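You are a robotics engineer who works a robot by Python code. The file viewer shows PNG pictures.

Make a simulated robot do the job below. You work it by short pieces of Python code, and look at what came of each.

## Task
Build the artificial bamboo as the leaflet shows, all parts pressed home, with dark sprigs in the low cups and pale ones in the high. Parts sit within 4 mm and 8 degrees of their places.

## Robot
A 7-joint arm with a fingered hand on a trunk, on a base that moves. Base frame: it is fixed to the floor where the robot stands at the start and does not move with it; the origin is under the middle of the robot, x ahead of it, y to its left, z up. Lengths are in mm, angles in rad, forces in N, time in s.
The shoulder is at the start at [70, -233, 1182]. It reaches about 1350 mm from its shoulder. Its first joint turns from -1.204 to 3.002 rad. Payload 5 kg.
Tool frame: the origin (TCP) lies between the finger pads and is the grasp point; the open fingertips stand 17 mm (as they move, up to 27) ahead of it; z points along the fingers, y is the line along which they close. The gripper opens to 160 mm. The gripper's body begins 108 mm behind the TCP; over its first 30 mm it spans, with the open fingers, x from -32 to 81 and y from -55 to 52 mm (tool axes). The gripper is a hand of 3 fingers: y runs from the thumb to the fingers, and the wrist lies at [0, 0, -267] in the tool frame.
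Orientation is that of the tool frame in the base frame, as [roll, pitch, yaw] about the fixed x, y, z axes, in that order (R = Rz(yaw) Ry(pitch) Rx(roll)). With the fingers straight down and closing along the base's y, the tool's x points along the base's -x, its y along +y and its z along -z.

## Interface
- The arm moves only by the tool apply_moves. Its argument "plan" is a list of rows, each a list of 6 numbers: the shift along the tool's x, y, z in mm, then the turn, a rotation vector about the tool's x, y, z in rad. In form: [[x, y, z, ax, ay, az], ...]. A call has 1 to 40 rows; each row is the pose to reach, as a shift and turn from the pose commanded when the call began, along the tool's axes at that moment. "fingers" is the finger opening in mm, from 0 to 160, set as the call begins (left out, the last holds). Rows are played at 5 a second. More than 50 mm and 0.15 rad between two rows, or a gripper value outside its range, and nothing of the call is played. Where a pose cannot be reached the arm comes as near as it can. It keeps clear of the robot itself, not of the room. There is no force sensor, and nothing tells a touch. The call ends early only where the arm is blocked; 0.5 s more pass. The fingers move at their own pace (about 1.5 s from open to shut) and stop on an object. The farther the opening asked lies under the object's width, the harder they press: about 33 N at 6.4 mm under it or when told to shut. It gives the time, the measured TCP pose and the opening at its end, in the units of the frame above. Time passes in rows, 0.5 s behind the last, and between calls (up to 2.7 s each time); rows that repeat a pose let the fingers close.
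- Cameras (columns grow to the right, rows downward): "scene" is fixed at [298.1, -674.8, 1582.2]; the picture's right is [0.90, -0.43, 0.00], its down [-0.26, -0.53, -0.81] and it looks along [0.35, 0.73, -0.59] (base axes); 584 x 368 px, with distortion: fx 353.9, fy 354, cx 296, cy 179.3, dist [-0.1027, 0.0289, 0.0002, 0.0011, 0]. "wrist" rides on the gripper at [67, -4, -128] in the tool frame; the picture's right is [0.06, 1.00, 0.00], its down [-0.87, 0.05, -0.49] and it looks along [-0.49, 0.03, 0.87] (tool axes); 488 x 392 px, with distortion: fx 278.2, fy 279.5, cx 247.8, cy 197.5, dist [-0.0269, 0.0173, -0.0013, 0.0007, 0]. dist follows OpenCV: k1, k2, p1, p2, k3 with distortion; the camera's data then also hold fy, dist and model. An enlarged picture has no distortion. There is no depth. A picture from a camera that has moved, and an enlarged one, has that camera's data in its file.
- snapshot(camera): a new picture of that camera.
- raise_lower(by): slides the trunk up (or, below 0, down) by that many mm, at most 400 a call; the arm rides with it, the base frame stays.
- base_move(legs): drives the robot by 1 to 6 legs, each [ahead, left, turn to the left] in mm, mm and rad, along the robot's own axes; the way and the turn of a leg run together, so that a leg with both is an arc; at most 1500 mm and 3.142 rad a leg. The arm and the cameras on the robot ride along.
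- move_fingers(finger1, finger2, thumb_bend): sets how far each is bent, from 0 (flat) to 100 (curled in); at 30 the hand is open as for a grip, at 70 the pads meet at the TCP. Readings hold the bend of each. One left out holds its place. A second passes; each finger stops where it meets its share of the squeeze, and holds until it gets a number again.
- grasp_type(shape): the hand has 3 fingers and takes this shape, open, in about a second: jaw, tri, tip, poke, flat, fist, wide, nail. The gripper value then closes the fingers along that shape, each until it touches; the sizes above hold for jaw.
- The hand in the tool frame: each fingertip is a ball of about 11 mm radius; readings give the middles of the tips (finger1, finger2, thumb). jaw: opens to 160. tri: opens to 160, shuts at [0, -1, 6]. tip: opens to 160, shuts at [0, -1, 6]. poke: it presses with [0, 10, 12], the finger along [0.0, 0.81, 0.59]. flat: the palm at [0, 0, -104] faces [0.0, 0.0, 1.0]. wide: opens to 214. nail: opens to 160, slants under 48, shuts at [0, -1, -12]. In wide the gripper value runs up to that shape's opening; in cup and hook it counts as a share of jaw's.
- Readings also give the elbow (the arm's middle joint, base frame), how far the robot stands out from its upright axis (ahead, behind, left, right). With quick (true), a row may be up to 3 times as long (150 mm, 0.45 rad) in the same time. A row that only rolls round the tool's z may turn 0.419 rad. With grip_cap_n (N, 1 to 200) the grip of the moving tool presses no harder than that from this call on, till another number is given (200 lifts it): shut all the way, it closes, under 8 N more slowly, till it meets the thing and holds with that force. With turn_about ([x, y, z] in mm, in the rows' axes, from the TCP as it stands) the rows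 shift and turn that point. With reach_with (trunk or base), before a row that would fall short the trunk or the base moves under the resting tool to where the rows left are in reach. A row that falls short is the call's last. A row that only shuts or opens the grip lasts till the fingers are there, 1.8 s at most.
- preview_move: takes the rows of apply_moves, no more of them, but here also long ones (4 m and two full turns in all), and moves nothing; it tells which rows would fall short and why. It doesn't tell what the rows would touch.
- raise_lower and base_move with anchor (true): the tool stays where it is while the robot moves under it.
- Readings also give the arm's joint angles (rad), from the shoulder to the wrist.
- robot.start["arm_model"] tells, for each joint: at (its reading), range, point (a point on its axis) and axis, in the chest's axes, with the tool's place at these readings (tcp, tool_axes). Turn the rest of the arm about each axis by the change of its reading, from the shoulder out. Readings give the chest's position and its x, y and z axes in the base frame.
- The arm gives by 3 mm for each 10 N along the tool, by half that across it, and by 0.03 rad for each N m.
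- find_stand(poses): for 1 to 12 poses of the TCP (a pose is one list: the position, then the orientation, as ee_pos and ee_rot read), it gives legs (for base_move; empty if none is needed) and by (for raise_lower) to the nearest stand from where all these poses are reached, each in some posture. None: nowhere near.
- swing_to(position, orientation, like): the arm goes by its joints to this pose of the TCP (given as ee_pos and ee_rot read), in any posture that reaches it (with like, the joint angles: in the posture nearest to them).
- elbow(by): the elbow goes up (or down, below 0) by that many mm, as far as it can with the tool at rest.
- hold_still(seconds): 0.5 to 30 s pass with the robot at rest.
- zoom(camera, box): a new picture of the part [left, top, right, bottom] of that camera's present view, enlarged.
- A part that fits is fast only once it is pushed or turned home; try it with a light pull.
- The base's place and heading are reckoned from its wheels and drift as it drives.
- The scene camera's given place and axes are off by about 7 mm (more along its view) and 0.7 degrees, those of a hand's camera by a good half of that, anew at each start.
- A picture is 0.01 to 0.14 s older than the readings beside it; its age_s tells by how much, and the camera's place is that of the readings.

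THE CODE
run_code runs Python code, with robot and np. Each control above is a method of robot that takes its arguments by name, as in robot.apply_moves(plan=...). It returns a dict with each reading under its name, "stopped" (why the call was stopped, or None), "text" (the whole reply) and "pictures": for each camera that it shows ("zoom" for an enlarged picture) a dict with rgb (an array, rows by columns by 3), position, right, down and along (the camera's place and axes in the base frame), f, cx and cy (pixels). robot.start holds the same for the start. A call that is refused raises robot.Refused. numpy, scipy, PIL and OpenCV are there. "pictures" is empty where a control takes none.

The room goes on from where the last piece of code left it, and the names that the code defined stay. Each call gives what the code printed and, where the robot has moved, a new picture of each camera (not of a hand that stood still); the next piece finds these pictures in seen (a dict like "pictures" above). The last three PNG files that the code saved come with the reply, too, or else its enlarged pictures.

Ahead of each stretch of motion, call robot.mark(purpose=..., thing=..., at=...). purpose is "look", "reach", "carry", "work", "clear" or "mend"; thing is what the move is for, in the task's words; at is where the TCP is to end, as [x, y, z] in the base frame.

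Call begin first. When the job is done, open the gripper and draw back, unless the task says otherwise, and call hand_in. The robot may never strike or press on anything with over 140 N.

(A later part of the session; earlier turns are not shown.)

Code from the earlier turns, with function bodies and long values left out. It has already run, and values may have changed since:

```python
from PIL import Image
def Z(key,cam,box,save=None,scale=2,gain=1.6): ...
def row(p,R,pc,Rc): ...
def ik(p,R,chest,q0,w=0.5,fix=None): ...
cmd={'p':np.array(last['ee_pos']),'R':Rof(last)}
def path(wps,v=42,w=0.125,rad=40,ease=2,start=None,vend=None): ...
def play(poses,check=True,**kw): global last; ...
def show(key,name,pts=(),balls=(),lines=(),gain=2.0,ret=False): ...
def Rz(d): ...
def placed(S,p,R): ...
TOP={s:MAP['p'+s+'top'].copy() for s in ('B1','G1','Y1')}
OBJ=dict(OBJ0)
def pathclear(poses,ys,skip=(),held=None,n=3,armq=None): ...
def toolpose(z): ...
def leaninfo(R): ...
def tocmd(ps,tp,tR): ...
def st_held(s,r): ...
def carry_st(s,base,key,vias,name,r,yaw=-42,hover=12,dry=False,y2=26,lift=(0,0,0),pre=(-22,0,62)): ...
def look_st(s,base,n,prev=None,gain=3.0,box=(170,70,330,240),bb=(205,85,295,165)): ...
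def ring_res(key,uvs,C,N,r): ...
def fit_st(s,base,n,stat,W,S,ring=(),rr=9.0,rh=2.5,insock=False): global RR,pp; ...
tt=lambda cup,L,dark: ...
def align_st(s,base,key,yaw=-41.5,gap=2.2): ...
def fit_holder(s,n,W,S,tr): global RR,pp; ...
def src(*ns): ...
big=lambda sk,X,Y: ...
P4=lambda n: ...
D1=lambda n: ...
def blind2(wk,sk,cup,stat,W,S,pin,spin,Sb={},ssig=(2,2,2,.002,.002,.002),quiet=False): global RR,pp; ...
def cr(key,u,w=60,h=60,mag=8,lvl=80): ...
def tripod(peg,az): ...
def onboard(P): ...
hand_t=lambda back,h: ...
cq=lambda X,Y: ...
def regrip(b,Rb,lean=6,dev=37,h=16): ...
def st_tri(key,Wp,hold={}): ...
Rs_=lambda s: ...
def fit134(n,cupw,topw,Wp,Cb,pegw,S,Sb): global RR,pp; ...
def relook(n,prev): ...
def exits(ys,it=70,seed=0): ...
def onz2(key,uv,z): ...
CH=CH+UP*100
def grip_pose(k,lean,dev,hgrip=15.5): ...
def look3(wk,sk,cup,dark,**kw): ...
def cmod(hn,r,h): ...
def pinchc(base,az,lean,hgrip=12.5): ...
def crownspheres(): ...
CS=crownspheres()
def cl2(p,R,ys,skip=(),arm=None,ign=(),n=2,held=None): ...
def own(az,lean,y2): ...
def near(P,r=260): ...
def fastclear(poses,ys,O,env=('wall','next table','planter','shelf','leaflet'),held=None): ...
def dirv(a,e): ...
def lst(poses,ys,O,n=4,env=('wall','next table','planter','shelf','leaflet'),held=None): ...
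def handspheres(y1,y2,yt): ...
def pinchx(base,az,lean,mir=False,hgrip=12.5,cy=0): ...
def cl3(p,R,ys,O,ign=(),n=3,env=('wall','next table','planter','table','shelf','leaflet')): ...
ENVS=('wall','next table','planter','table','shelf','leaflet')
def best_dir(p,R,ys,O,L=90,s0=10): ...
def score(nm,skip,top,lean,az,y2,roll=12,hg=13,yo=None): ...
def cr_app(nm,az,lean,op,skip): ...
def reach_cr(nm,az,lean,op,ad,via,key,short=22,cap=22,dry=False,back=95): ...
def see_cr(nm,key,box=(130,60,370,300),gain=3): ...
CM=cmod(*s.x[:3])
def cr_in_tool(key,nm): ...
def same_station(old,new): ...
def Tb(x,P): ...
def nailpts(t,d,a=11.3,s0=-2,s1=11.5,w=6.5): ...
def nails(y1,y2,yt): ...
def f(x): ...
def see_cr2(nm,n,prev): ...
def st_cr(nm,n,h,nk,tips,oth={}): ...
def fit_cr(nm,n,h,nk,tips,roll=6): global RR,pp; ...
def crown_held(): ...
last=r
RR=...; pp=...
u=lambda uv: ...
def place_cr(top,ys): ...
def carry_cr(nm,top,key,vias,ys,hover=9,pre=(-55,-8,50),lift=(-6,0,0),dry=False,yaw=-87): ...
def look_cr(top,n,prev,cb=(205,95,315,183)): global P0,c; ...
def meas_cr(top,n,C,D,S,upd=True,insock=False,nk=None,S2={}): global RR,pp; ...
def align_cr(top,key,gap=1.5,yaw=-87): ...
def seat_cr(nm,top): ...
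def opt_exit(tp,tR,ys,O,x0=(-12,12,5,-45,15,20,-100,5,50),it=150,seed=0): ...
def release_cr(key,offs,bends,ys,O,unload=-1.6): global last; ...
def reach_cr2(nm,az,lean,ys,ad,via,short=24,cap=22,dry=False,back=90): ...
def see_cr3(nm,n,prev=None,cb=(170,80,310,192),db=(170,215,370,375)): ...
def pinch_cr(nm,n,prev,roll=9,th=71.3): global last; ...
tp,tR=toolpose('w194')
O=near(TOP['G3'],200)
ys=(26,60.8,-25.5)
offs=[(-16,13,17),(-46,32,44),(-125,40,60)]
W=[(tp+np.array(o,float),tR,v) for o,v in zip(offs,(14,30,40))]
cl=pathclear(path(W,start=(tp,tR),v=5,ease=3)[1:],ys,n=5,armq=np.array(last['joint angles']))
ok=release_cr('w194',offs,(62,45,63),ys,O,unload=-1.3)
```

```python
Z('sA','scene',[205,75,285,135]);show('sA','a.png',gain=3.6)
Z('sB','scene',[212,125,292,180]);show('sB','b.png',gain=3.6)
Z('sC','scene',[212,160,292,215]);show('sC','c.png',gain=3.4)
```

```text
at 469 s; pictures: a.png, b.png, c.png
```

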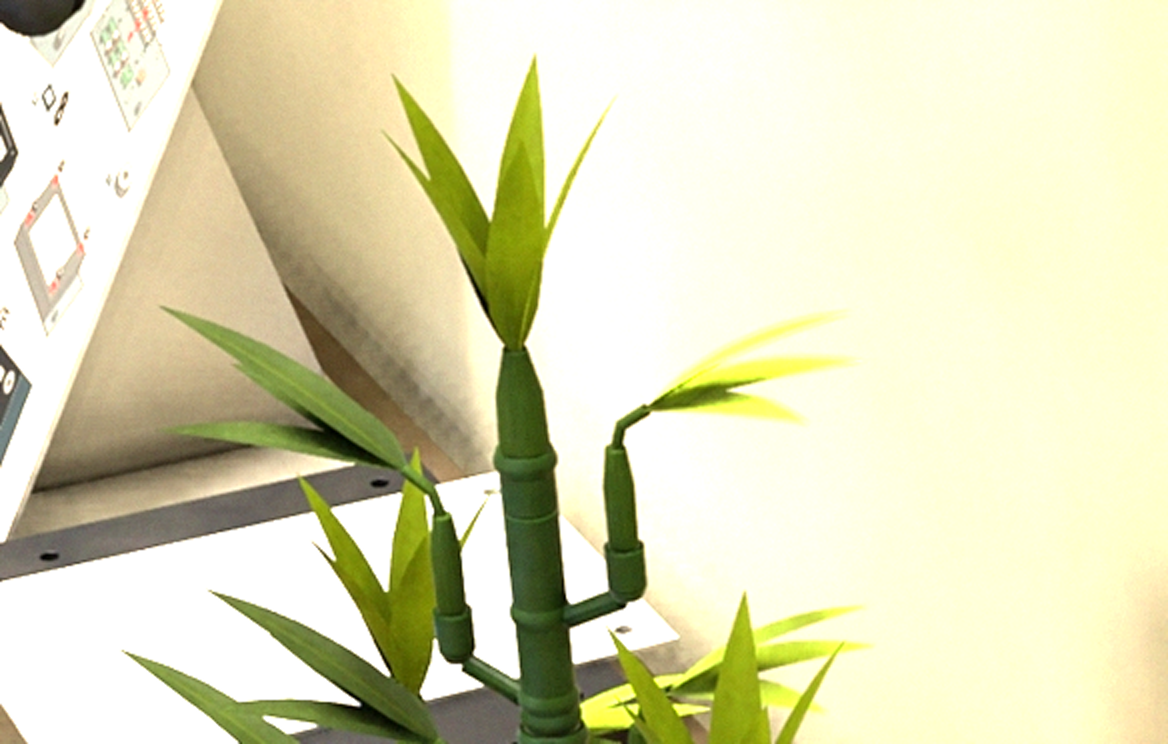

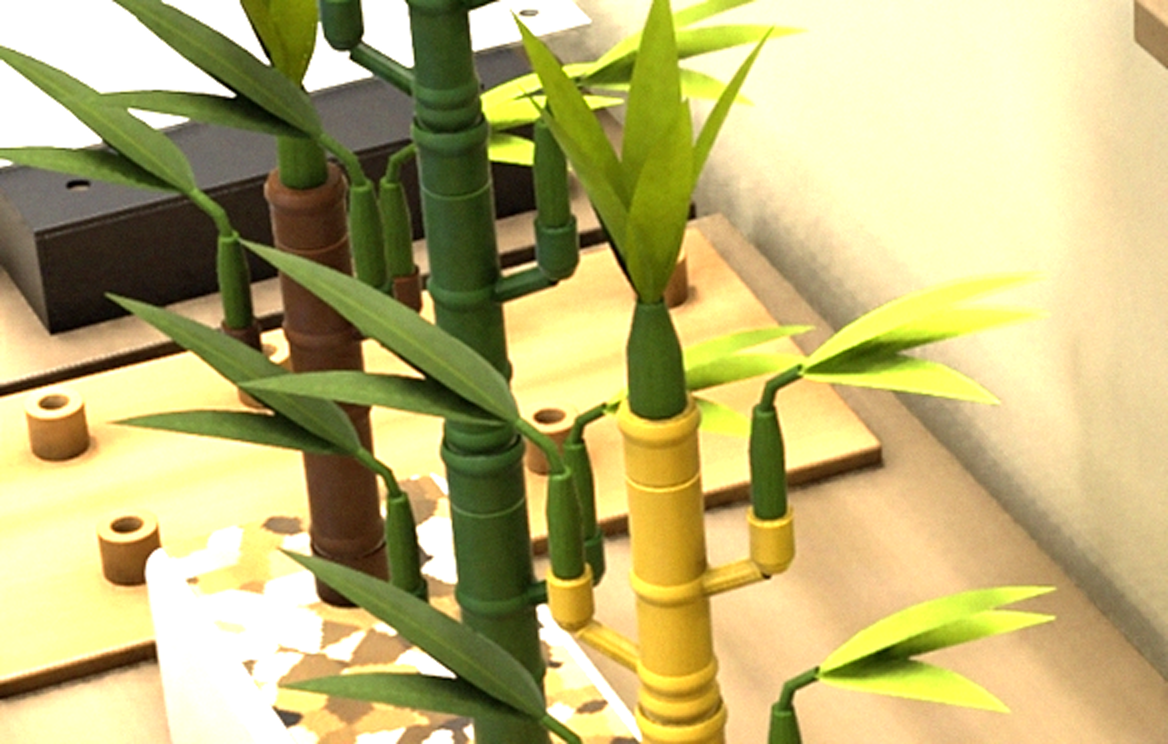

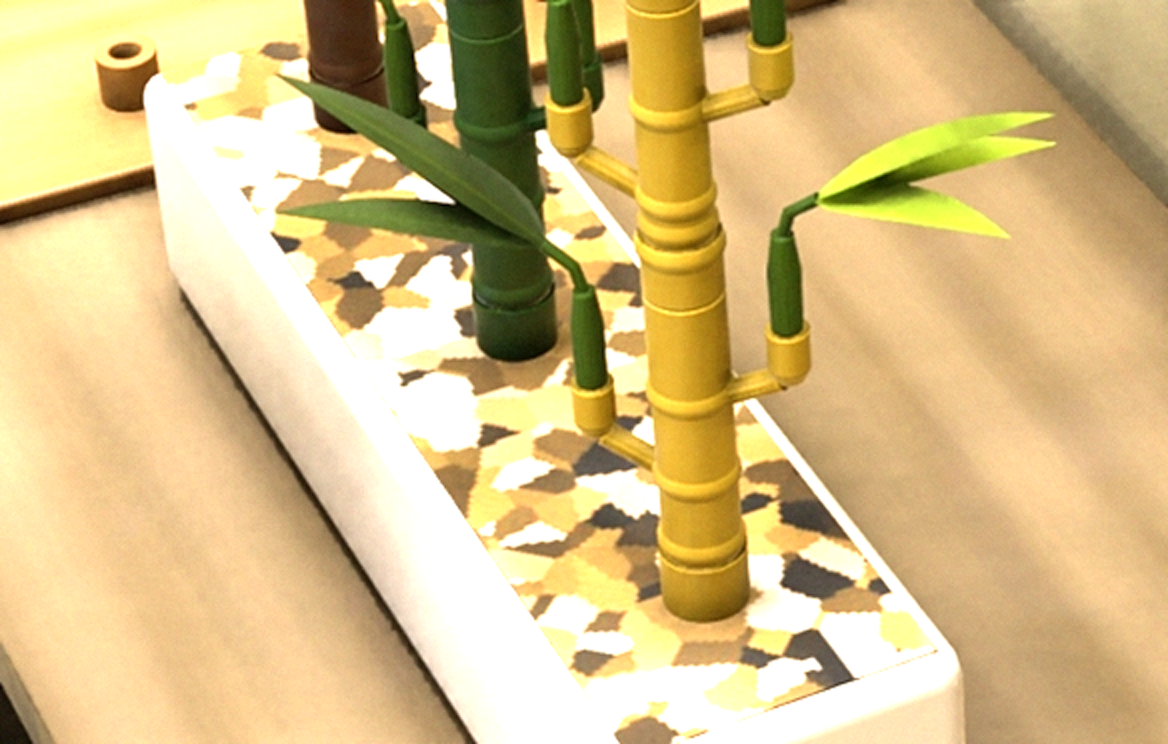

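```python
qn=np.array(last['joint angles']);print(leaninfo(cmd['R']),cmd['p'])
for P,daz in (((370,290,1100),0),((380,260,1090),0),((375,270,1090),-8),((360,270,1110),8)):
    Rf=Rz(daz)@cmd['R'];W=[(np.array(P,float),Rf)]
    ps=path(W,v=30)
    pv=robot.preview_move(plan=[row(a,b,cmd['p'],cmd['R']) for a,b in ps])['text'].split('\n')[0]
    q,er,pts=ik(np.array(P,float),Rf,CH,qn,w=2)
    print(P,daz,pv,q.round(2),pathclear(ps,(91,91,-92),n=3,armq=qn))
```

```text
(42, 175) [ 439.83  300.63 1204.01]
(370, 290, 1100) 0 every row is in reach [ 2.81  0.26 -1.67  2.44 -1.26  0.37  2.77] [(46.3, 'f2', 'd2'), (61.2, 'f1', 'd2'), (84.0, 'f2', 'd3')]
(380, 260, 1090) 0 every row is in reach [ 2.8   0.32 -1.7   2.49 -1.27  0.34  2.75] [(31.7, 'f2', 'd2'), (49.5, 'f1', 'd2'), (66.7, 'f2', 'd3')]
(375, 270, 1090) -8 every row is in reach [ 2.81  0.23 -1.71  2.44 -1.3   0.41  2.87] [(29.9, 'f2', 'd2'), (48.8, 'f1', 'd2'), (63.6, 'f2', 'd3')]
(360, 270, 1110) 8 every row is in reach [ 2.82  0.38 -1.65  2.5  -1.22  0.35  2.64] [(55.1, 'f2', 'd2'), (65.0, 'f1', 'd2'), (84.7, 'f2', 'C3')]
at 469 s; pictures: scene, wrist
```

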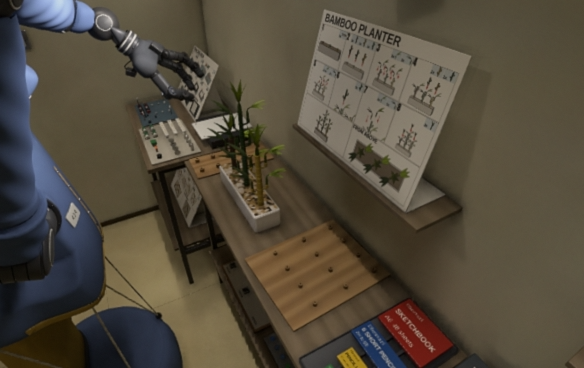

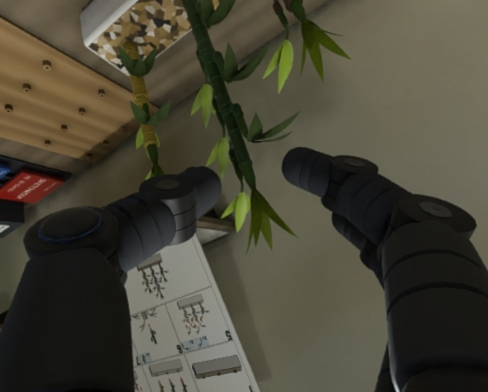

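```python
Rf=Rz(3)@cmd['R'];W=[(np.array([385,300,1180.]),cmd['R']),(np.array([335,300,1120.]),Rf)]
ps=path(W,v=28)
cl=pathclear(ps,(75,75,-76),n=3,armq=qn);print(cl,len(ps))
if cl[0][0]>30:
    robot.mark(purpose='clear',thing='bamboo',at=[335,300,1120])
    r=play(ps,fingers=120,grip_cap_n=200)
    Z('wG','wrist',[90,0,400,250]);show('wG','a.png',gain=3)
```

```text
[(67.1, 'f1', 'd2'), (68.7, 'f2', 'd2'), (81.2, 'f2', 'C3')] 7
t 471.2 n 7 ee [333.2, 300.4, 1119.2] err [-1.8  0.4 -0.8] [ 0.11 -0.5  -0.1 ] gap 117.6 tips [[14.1, 70.7, 6.8], [-15.4, 70.6, 6.2], [0.8, -72.1, 4.3]] q [ 2.86  0.28 -1.59  2.45 -1.25  0.44  2.78] stop None
at 471 s; pictures: scene, wrist, a.png
```

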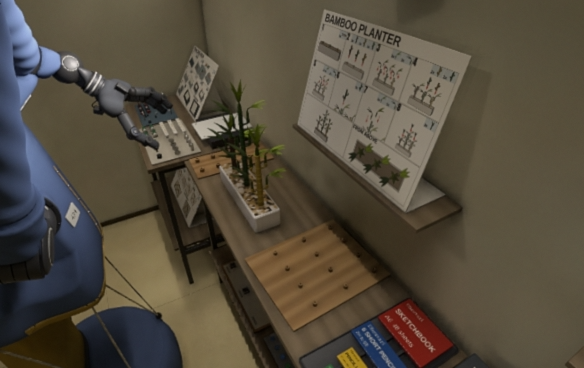

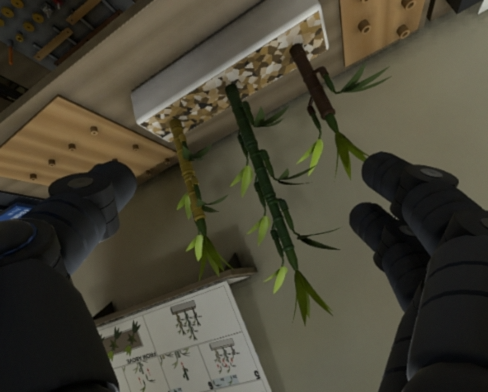

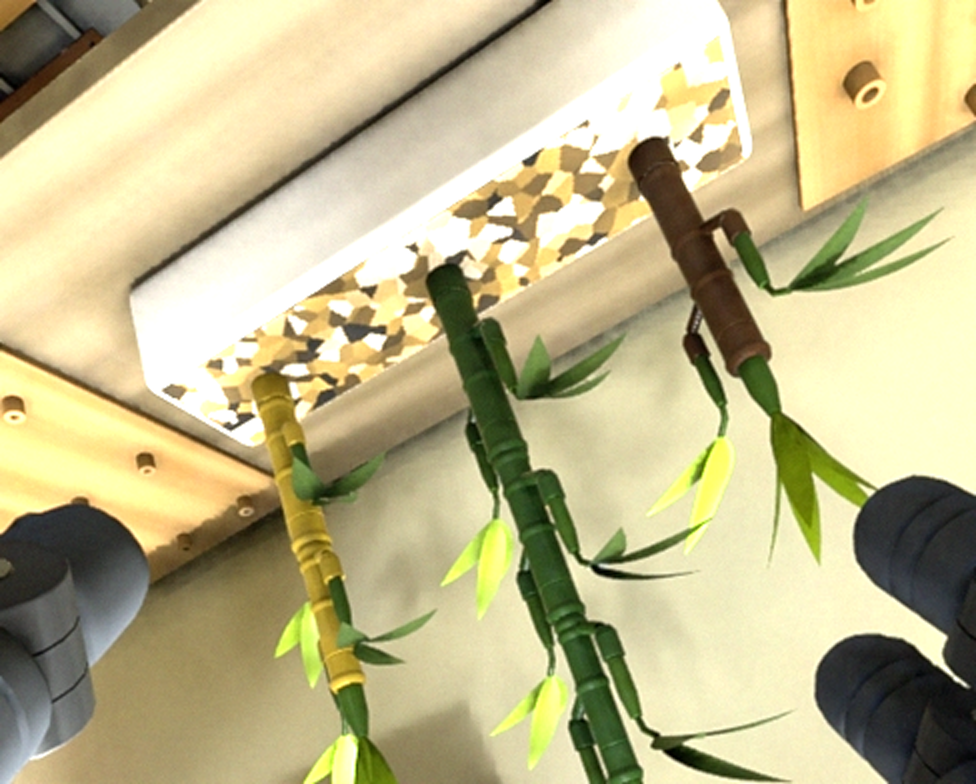

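```python
Z('wH','wrist',[265,35,385,135]);show('wH','a.png',gain=3.6)
Z('wI','wrist',[200,75,330,180]);show('wI','b.png',gain=4.2)
Z('wJ','wrist',[165,165,325,290]);show('wJ','c.png',gain=3.8)
```

```text
at 471 s; pictures: a.png, b.png, c.png
```

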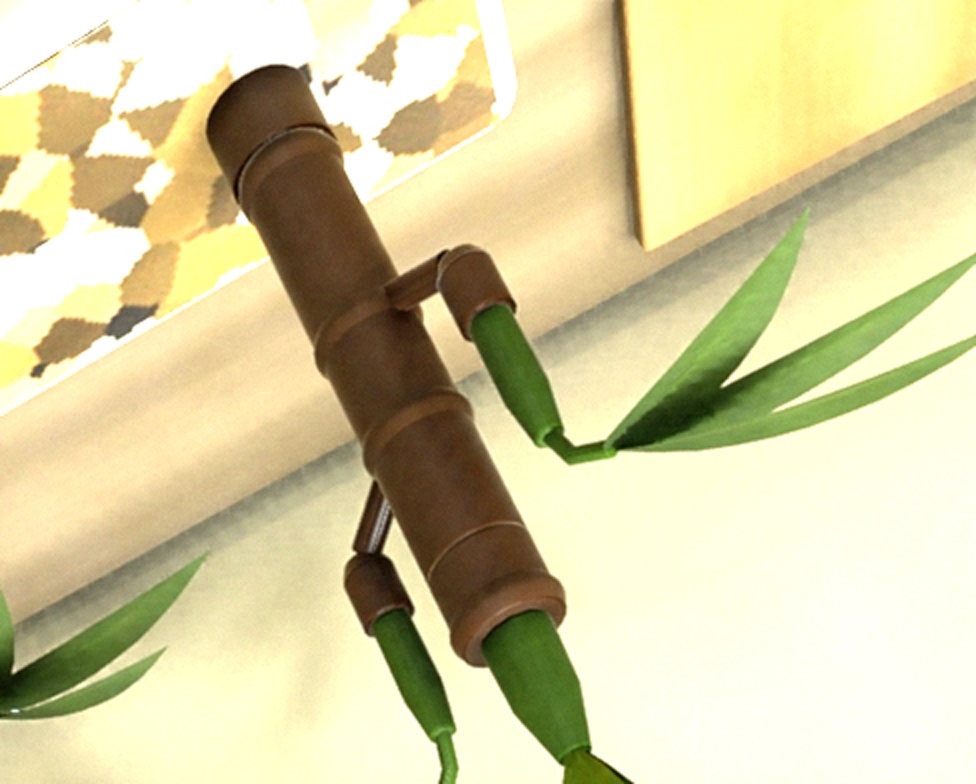

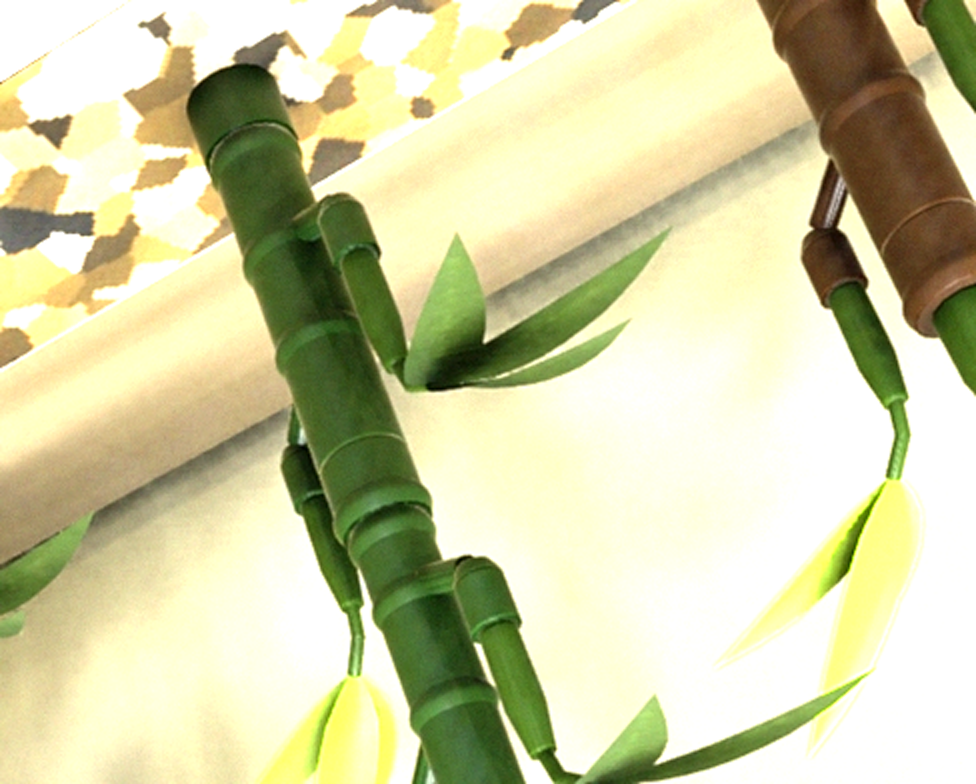

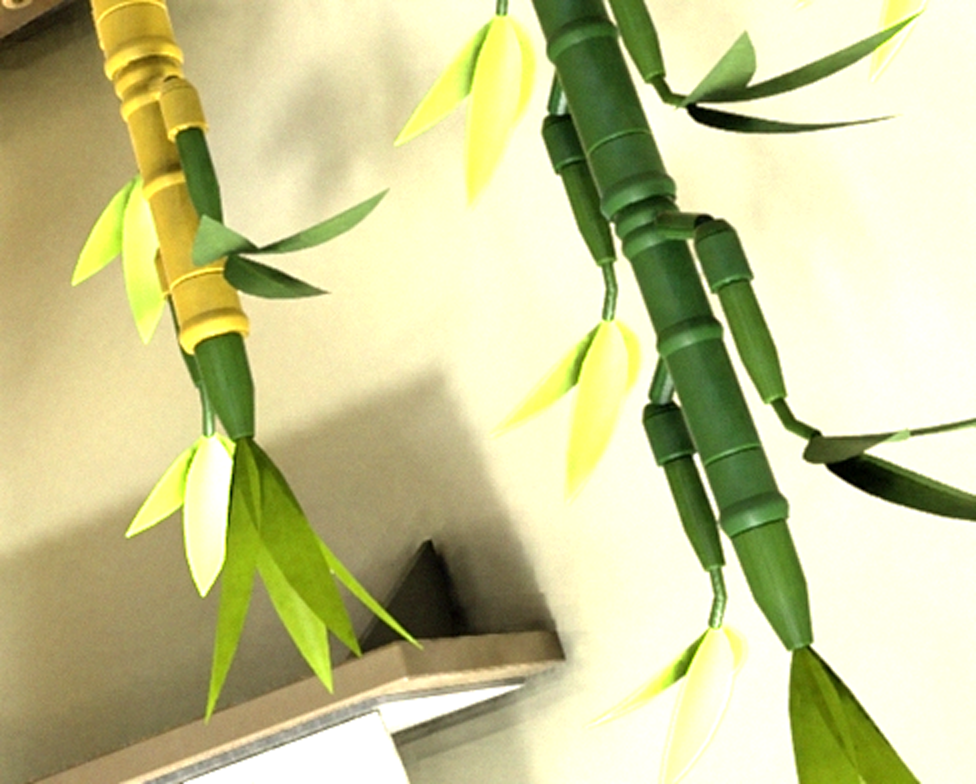

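```python
Z('sG','scene',[200,75,300,215])
pts=[TOP[t]+Rz(-87)@CM[j] for t in ('B1','G3','Y2') for j in range(5)]
for o in ['d%d'%i for i in range(1,7)]+['p%d'%i for i in range(1,7)]:
    T=OBJ[o];b=T[np.argmin(T[:,2]),:3];d=np.linalg.norm(T[:,:2]-b[:2],axis=1);far=T[d>0.8*d.max()]
    v=far[:,:2].mean(0)-b[:2];print(o,b.round(0),np.degrees(np.arctan2(v[1],v[0])).round(0));pts+=[x for x in T[np.argsort(-d)[:3],:3]]
show('sG','a.png',gain=3,pts=pts)
Image.fromarray(np.array(robot.start['pictures']['scene']['rgb'],np.uint8)).resize((1168,736)).point(lambda v:min(255,v*2)).save('b.png')
Image.fromarray(np.array(seen['scene']['rgb'],np.uint8)).resize((1168,736)).point(lambda v:min(255,v*2)).save('c.png')
```

```text
d1 [553. 170. 993.] 138.0
d2 [ 547.  285. 1083.] 138.0
d3 [ 547.  285. 1007.] 138.0
d4 [552. 170. 915.] 139.0
d5 [547. 285. 921.] 139.0
d6 [541. 400. 935.] 135.0
p1 [ 589.  138. 1017.] -41.0
p2 [ 583.  254. 1107.] -42.0
p3 [ 583.  253. 1031.] -42.0
p4 [590. 138. 939.] -40.0
p5 [583. 253. 945.] -42.0
p6 [576. 368. 959.] -42.0
at 471 s; pictures: a.png, b.png, c.png
```

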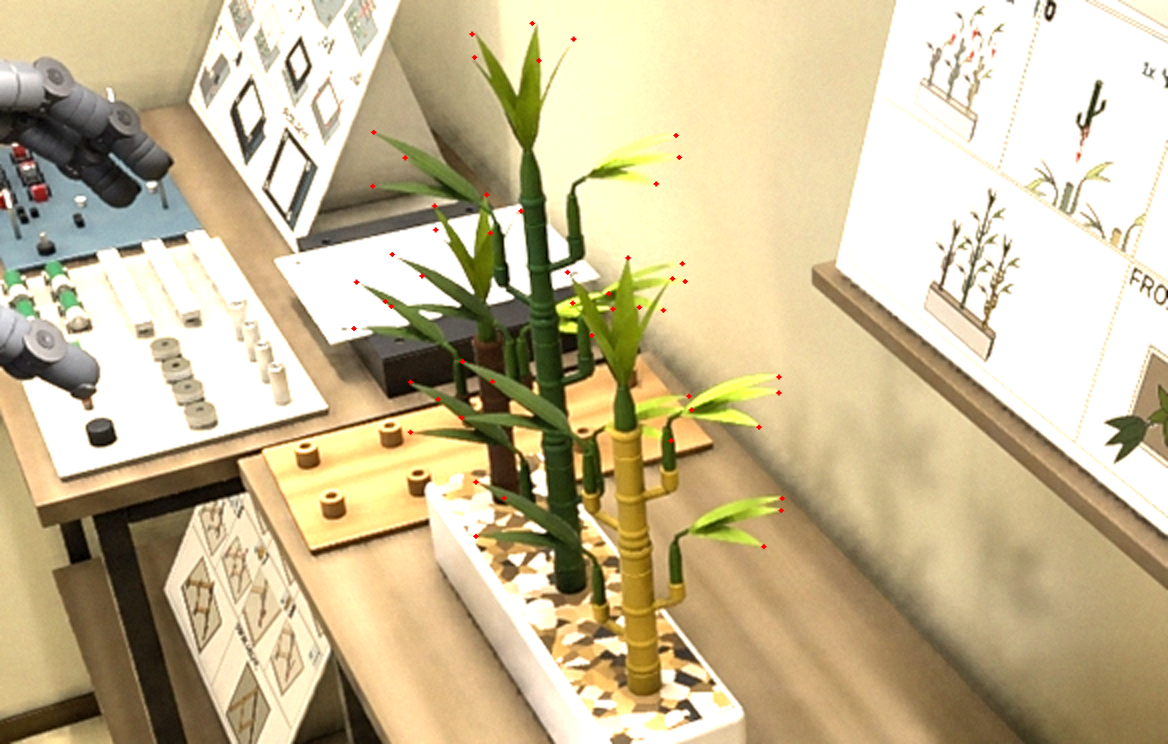

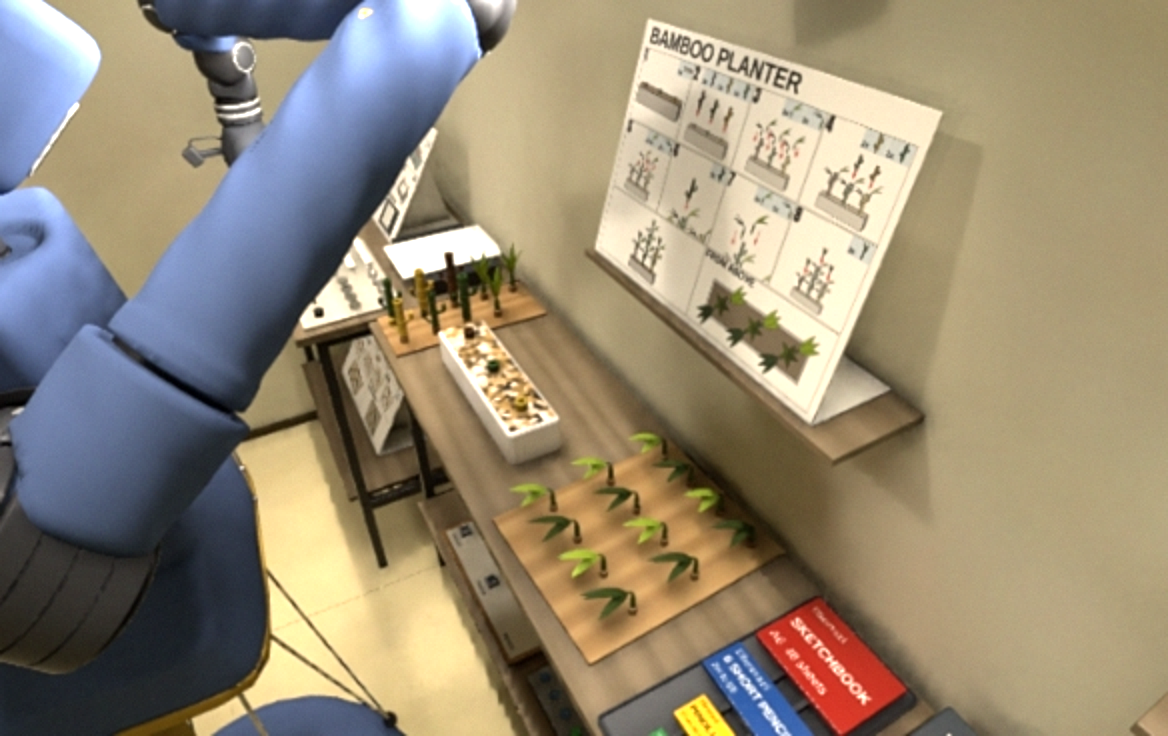

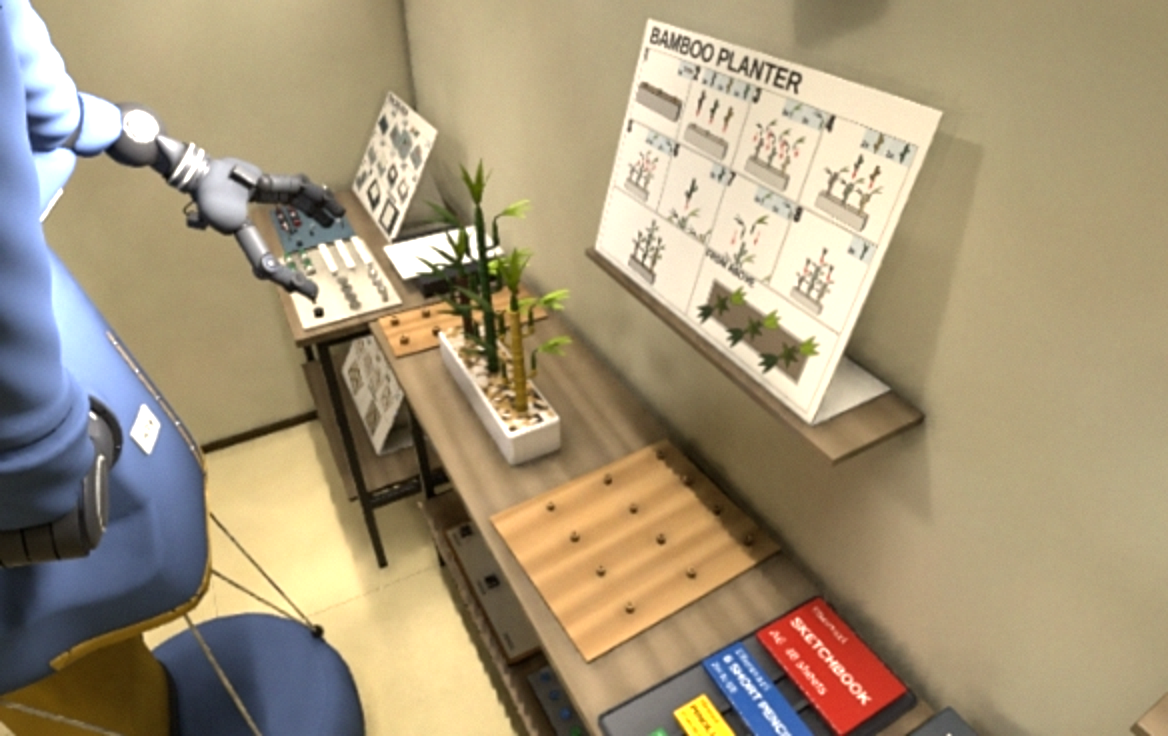

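Request:
hand_in()

```text
Handed in.
```

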